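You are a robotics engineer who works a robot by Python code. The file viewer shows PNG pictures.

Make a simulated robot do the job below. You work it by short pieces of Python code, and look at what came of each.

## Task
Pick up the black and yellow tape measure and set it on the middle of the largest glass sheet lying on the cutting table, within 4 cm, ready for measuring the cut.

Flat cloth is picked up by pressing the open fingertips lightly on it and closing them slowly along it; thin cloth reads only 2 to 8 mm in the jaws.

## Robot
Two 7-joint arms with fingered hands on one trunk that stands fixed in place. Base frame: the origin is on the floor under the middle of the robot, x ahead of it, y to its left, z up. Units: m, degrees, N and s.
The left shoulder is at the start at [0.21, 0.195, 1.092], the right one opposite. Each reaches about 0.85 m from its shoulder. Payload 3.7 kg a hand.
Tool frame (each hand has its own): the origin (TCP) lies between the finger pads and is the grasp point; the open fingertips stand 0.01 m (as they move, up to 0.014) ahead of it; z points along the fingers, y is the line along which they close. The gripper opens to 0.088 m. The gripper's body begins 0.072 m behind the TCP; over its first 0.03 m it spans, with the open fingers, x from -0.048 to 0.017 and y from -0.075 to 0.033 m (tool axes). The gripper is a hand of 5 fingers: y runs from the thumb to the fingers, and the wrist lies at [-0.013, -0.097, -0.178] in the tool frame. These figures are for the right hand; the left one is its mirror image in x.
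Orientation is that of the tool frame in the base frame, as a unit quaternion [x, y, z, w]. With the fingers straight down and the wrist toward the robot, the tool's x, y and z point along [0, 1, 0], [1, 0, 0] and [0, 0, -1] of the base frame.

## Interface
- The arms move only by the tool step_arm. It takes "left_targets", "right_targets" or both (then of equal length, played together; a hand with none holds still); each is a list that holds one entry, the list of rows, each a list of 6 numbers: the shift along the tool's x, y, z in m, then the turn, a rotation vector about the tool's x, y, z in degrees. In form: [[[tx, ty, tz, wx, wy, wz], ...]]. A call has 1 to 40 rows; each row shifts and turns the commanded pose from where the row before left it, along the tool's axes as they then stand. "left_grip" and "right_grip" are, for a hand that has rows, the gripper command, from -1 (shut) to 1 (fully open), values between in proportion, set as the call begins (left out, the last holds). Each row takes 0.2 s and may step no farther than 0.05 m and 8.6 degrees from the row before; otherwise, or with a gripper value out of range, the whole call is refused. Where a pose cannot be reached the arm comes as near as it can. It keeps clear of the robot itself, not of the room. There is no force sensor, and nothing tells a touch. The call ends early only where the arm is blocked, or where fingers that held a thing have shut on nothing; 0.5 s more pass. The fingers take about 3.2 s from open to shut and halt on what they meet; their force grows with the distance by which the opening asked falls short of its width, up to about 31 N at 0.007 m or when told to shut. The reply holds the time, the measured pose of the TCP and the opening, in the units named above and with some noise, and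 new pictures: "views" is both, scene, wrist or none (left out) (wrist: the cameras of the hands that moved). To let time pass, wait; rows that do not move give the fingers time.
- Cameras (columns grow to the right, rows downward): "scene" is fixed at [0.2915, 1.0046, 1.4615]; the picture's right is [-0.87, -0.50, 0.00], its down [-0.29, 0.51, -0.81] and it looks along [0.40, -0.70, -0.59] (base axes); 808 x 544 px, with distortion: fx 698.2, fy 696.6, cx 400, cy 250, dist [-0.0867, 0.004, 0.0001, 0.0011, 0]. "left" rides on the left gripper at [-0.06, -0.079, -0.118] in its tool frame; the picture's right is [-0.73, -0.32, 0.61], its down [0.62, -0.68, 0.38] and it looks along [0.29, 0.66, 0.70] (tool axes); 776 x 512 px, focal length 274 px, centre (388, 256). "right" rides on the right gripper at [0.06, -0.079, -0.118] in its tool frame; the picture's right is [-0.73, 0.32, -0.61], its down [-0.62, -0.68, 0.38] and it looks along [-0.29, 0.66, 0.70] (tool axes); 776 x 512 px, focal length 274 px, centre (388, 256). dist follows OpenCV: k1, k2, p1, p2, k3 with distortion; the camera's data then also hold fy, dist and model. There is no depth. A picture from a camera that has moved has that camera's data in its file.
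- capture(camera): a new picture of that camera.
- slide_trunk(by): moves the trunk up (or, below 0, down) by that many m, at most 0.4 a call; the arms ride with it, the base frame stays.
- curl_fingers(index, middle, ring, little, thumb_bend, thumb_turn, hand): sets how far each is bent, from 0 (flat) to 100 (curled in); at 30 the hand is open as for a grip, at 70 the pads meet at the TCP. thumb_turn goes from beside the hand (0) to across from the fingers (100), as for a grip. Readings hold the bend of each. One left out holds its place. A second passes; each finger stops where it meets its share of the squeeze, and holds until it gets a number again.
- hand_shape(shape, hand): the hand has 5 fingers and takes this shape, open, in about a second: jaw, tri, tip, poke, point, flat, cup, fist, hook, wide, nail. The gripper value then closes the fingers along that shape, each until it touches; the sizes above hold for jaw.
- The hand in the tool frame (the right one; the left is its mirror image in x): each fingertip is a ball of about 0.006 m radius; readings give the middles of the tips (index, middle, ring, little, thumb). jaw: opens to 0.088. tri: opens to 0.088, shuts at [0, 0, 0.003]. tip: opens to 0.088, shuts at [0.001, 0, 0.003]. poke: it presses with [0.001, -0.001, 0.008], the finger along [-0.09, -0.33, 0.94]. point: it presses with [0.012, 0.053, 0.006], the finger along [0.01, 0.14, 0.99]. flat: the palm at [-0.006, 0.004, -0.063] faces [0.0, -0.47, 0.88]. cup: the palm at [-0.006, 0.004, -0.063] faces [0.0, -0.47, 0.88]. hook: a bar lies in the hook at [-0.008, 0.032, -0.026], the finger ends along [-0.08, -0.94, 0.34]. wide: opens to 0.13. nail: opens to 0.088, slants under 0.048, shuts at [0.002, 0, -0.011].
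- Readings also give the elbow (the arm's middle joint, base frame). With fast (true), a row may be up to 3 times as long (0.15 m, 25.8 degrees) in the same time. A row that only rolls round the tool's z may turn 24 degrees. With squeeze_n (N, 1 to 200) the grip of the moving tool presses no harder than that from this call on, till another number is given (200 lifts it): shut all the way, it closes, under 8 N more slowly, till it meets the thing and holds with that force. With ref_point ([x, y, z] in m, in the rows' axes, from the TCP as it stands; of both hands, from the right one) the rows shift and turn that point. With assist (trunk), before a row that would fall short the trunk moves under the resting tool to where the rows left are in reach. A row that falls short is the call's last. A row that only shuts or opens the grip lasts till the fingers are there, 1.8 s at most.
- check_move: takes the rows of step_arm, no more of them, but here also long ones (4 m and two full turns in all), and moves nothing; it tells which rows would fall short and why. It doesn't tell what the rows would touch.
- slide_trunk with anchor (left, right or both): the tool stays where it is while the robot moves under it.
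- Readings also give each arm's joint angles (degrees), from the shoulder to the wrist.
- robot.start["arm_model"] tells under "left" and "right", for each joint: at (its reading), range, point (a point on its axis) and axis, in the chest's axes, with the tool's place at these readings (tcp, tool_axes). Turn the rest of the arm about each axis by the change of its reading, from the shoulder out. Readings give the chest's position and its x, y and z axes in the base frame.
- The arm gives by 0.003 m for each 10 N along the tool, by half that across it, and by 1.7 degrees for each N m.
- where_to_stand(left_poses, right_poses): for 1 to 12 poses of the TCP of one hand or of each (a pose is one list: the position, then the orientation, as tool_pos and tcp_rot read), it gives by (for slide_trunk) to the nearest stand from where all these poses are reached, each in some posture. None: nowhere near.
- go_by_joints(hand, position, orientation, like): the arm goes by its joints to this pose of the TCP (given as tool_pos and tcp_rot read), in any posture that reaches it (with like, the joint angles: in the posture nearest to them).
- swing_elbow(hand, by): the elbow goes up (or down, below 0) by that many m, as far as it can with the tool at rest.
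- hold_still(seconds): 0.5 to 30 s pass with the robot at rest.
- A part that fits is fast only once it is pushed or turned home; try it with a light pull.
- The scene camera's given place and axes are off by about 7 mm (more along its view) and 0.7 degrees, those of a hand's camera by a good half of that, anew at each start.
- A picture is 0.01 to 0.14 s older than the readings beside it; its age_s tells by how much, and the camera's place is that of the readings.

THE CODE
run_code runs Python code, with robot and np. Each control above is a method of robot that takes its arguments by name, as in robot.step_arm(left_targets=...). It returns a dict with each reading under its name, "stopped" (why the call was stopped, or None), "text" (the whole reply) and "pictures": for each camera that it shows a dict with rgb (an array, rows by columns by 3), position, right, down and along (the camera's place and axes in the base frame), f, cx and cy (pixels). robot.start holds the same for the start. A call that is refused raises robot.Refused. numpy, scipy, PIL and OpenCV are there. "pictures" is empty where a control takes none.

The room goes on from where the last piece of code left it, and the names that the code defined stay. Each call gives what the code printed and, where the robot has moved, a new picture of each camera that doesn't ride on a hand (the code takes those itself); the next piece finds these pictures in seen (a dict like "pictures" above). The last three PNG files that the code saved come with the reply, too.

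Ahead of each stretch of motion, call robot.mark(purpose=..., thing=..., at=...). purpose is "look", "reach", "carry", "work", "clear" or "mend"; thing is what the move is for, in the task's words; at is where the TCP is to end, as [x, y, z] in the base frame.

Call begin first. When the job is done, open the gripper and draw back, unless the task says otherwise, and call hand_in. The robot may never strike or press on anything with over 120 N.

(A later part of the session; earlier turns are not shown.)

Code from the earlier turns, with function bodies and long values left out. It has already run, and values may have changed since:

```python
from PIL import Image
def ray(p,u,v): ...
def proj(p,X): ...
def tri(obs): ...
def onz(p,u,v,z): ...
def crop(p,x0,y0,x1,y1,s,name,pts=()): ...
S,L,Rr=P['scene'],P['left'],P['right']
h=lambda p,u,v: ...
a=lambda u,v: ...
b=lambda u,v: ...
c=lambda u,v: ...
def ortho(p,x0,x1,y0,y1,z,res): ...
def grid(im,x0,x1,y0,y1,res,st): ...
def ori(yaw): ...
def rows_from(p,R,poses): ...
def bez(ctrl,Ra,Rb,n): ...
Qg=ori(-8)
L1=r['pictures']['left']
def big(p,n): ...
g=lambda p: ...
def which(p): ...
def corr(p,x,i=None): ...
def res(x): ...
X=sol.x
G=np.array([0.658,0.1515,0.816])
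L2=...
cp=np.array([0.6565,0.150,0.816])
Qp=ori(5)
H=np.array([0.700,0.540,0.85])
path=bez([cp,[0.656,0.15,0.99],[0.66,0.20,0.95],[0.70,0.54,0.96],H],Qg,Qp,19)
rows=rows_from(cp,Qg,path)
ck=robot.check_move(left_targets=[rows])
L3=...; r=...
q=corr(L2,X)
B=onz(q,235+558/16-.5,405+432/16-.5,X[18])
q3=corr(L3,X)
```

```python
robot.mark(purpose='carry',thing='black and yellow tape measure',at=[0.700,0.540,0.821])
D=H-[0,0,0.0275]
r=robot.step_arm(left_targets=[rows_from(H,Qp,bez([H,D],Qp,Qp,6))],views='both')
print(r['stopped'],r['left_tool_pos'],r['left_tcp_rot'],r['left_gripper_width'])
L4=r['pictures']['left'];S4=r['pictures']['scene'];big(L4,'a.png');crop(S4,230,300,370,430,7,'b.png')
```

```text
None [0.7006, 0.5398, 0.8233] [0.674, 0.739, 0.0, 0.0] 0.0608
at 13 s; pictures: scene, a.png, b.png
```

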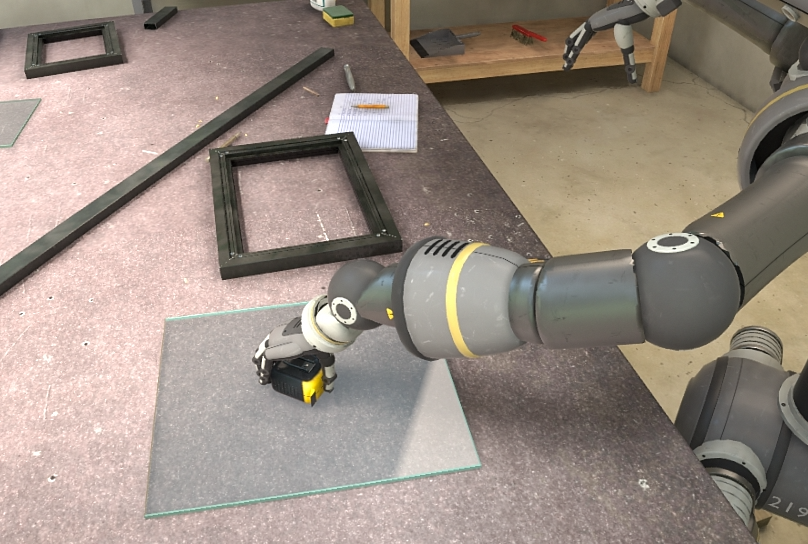

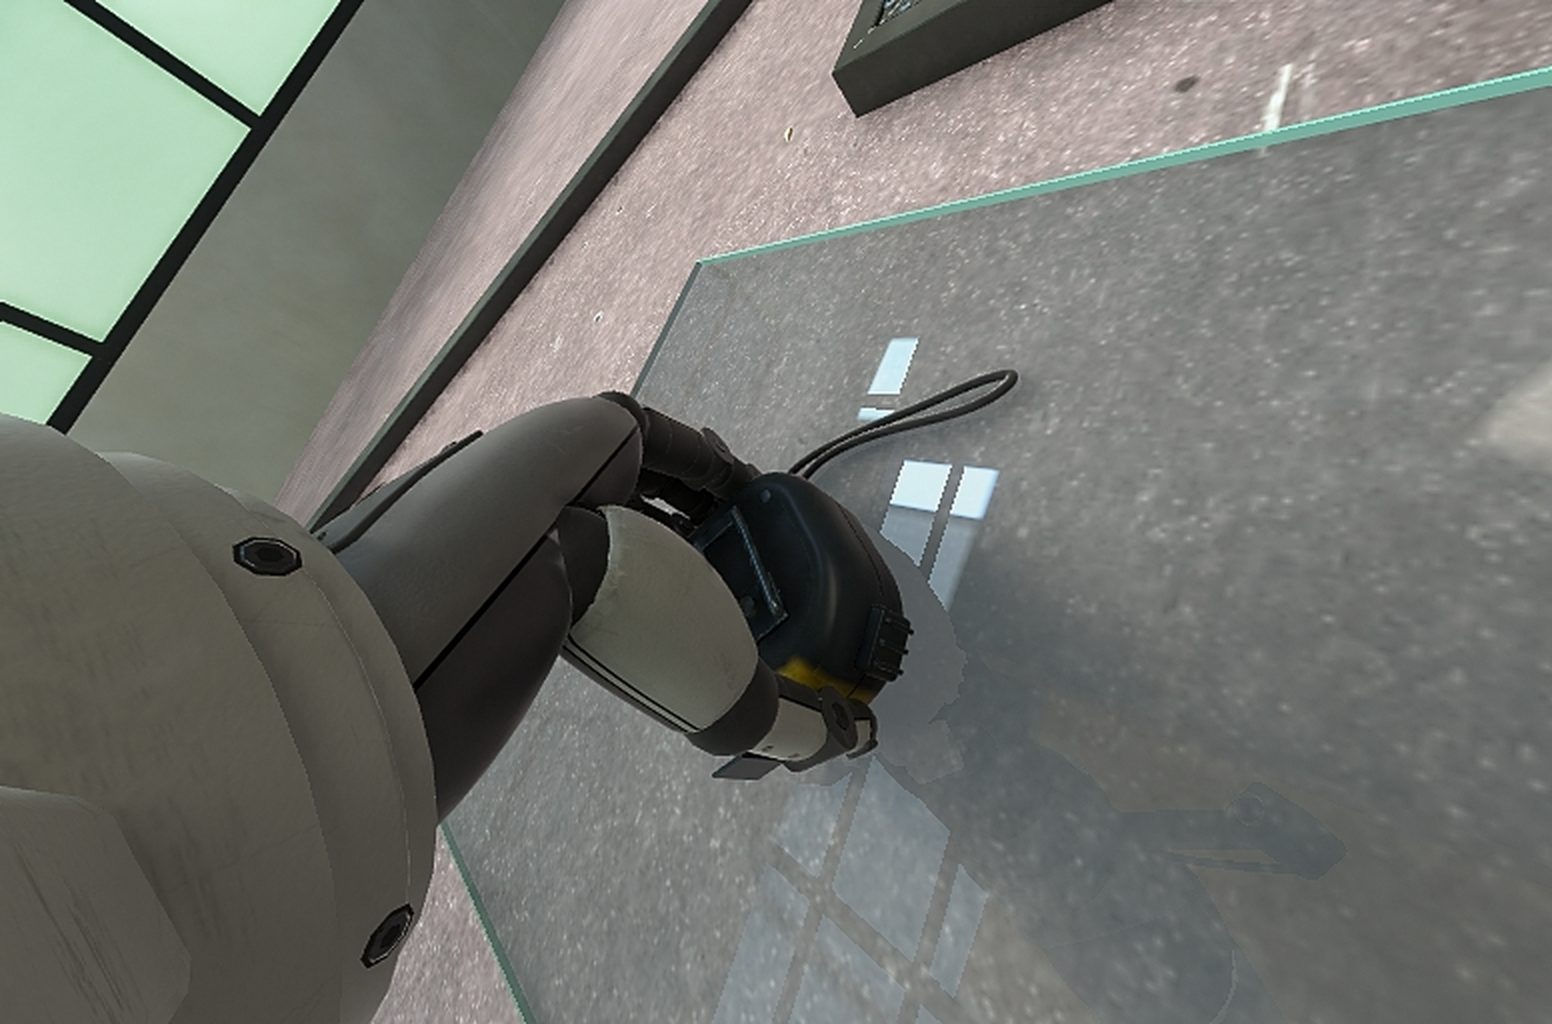

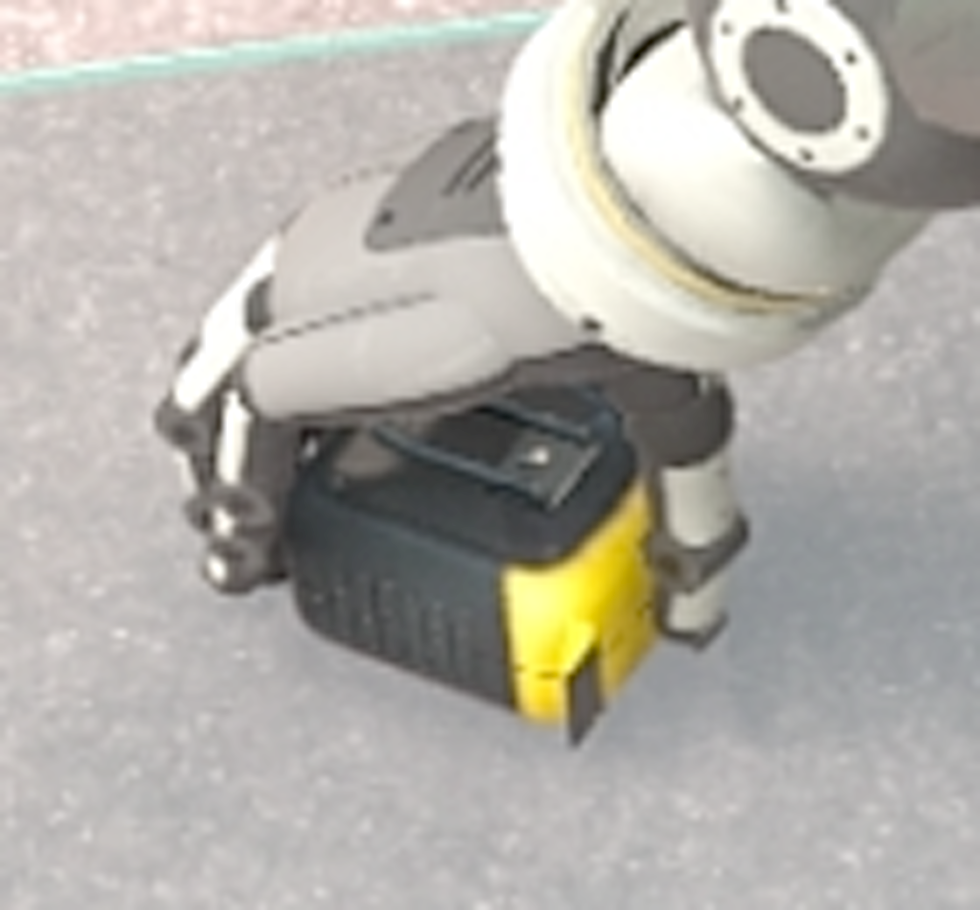

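```python
r=robot.step_arm(left_targets=[[[0,0,0.002,0,0,0]]]);D=D-[0,0,0.002]
print(r['stopped'],r['left_tool_pos'])
E=np.array([0.58,0.51,1.0])
robot.mark(purpose='clear',thing='black and yellow tape measure',at=E.tolist())
r=robot.step_arm(left_targets=[[[0]*6]],left_grip=1)
print(r['stopped'],r['left_tool_pos'],r['left_gripper_width'])
if r['left_gripper_width']>0.08:
    rows=rows_from(D,Qp,bez([D,D+[0,0,0.09],D+[0,0,0.15],E],Qp,Qp,10))
    r=robot.step_arm(left_targets=[rows],views='both');print(r['stopped'],r['left_tool_pos'])
    L5=r['pictures']['left'];S5=r['pictures']['scene'];big(L5,'a.png')
    R5=robot.capture(camera='right')['pictures']['right'];big(R5,'b.png')
    bx=(0.4,1.0,0.25,0.85)
    Image.fromarray(np.hstack([grid(ortho(corr(p,X),*bx,z,0.001),*bx,0.001,0.05) for p,z in ((S5,0.802),(S5,0.82),(L5,0.82))])).save('c.png')
```

```text
None [0.701, 0.5401, 0.82]
None [0.7009, 0.5401, 0.8195] 0.0879
None [0.5798, 0.5098, 1.0008]
at 18 s; pictures: scene, a.png, b.png, c.png
```

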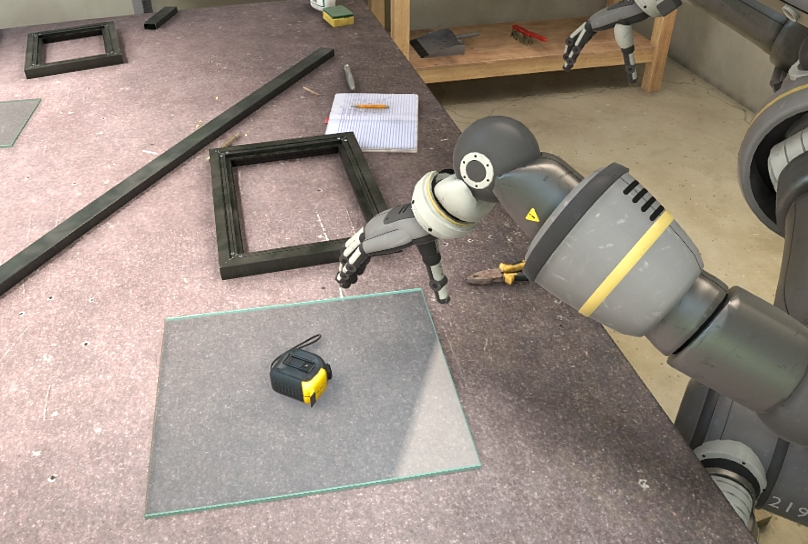

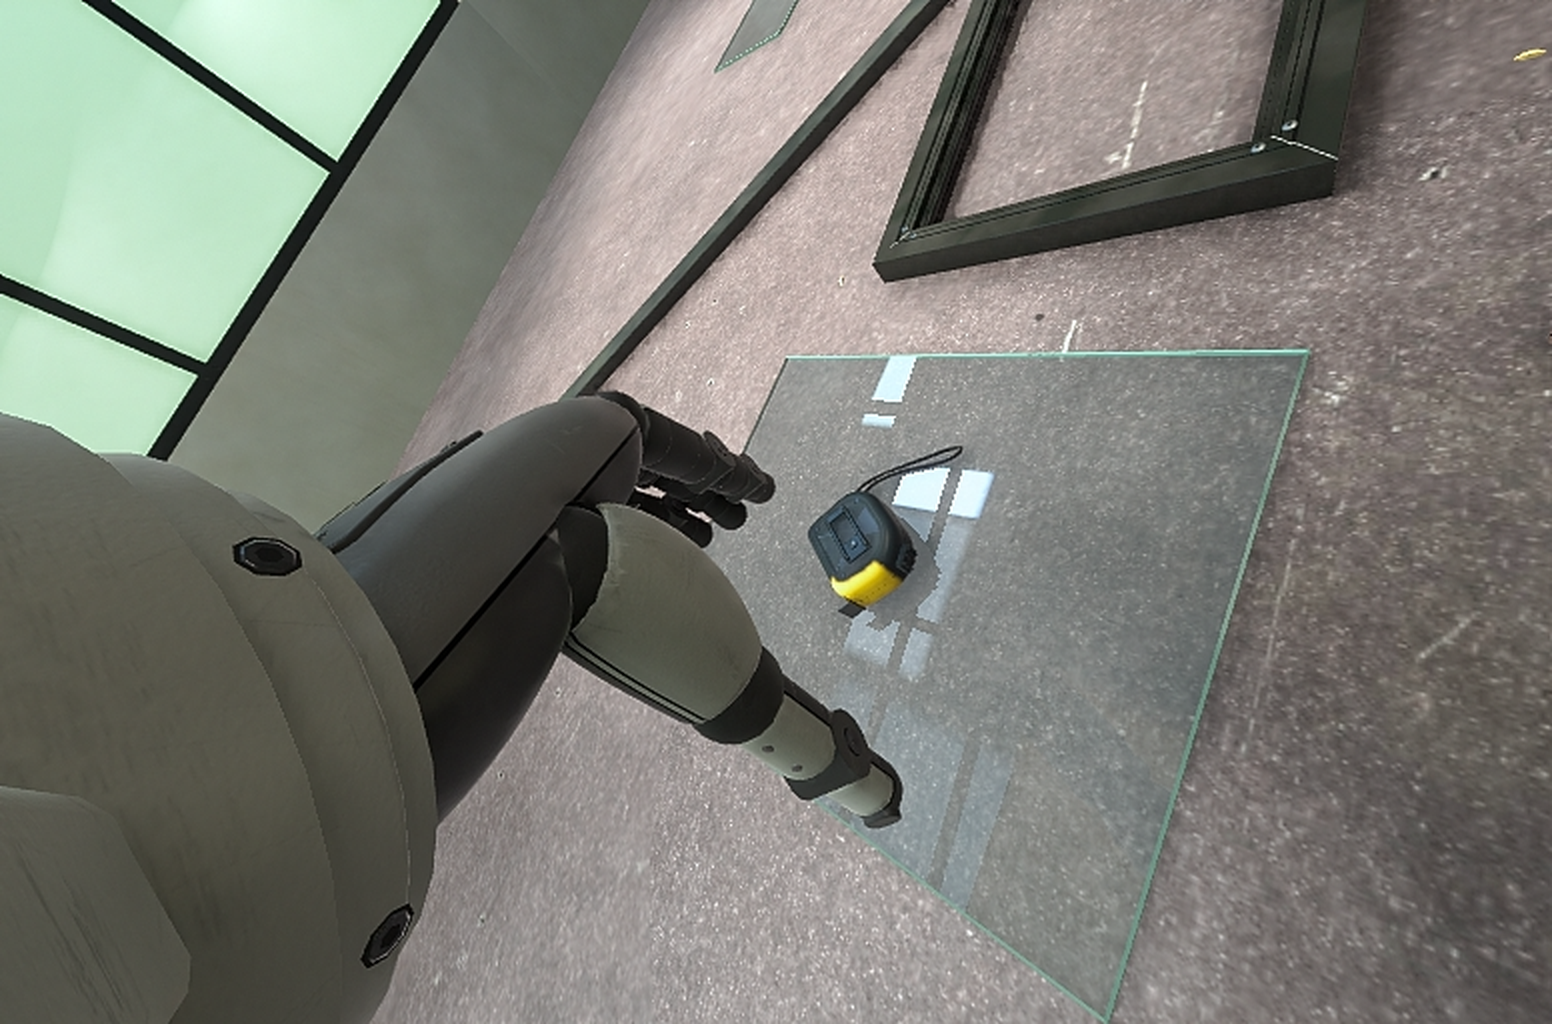

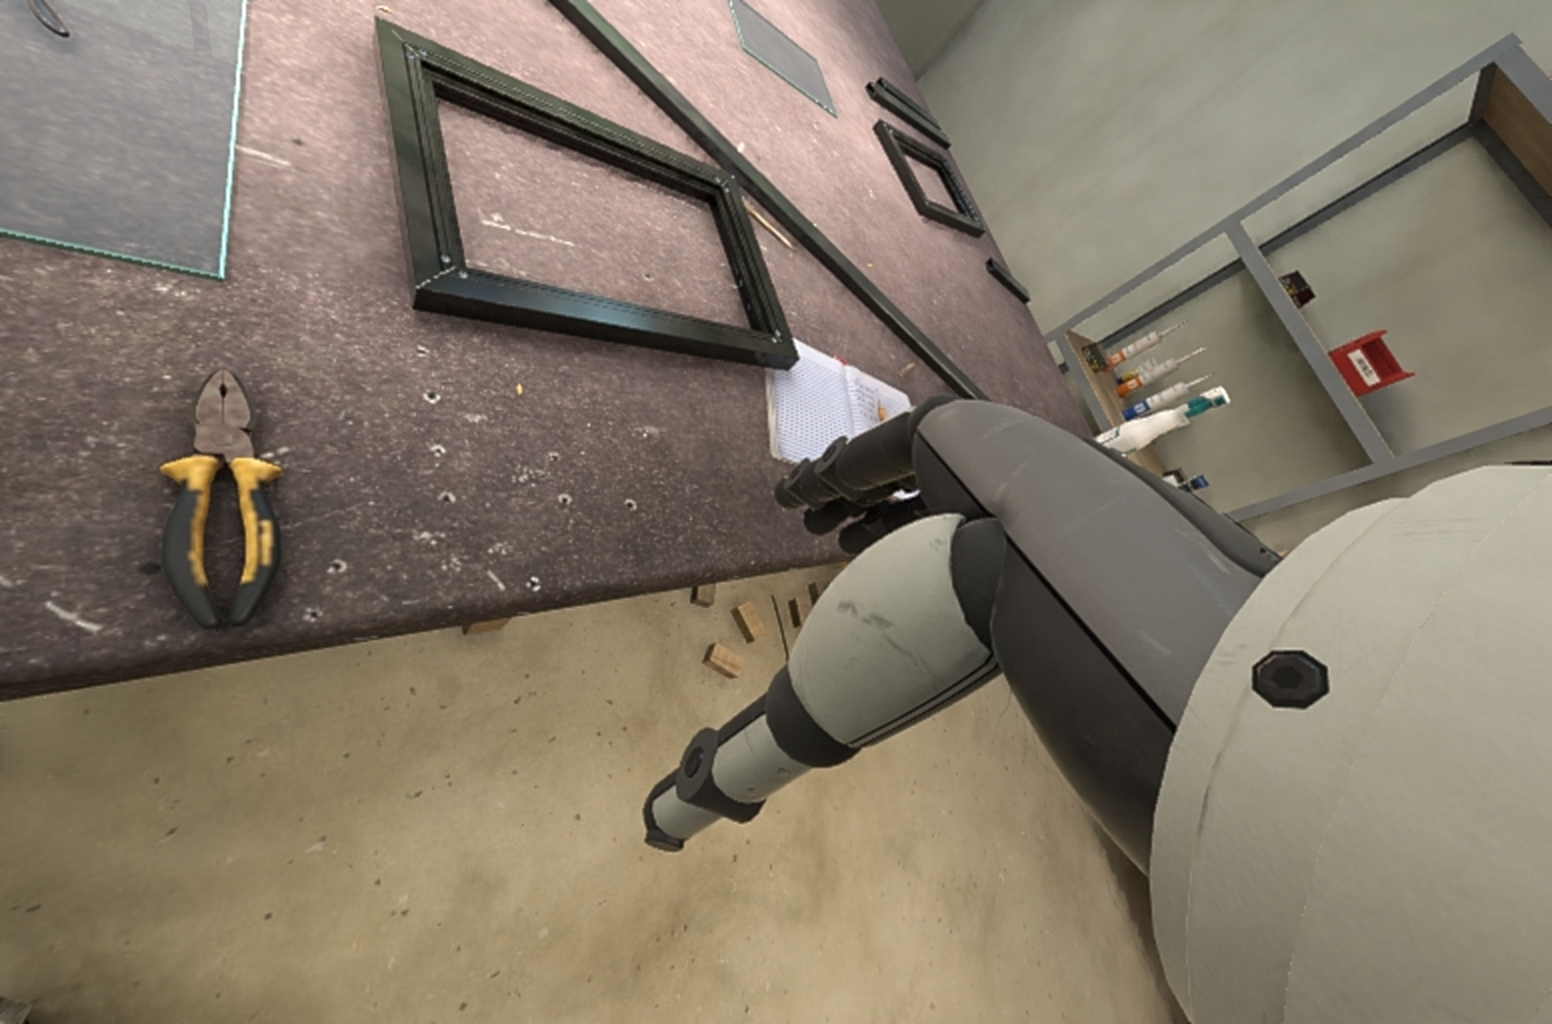

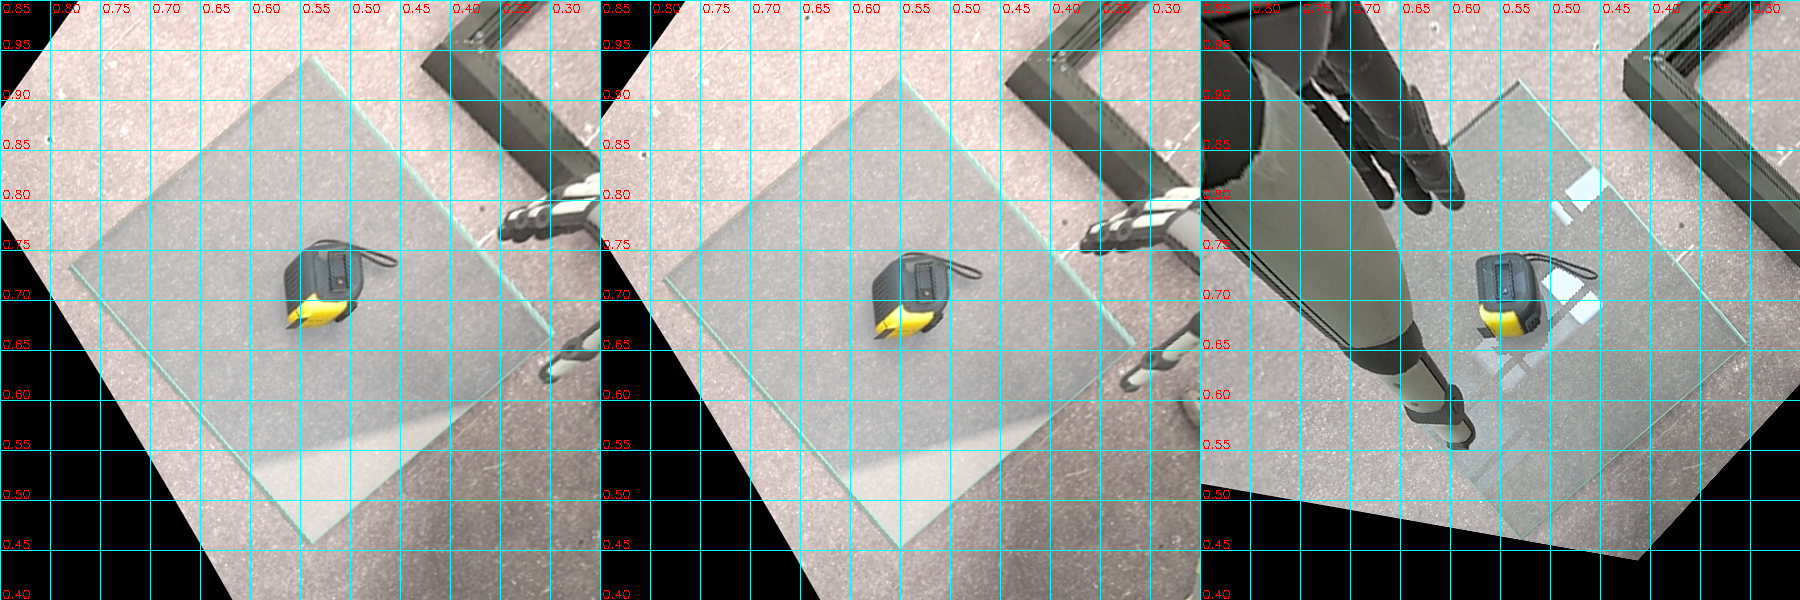

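Request:
hand_in()

```text
Handed in.
```

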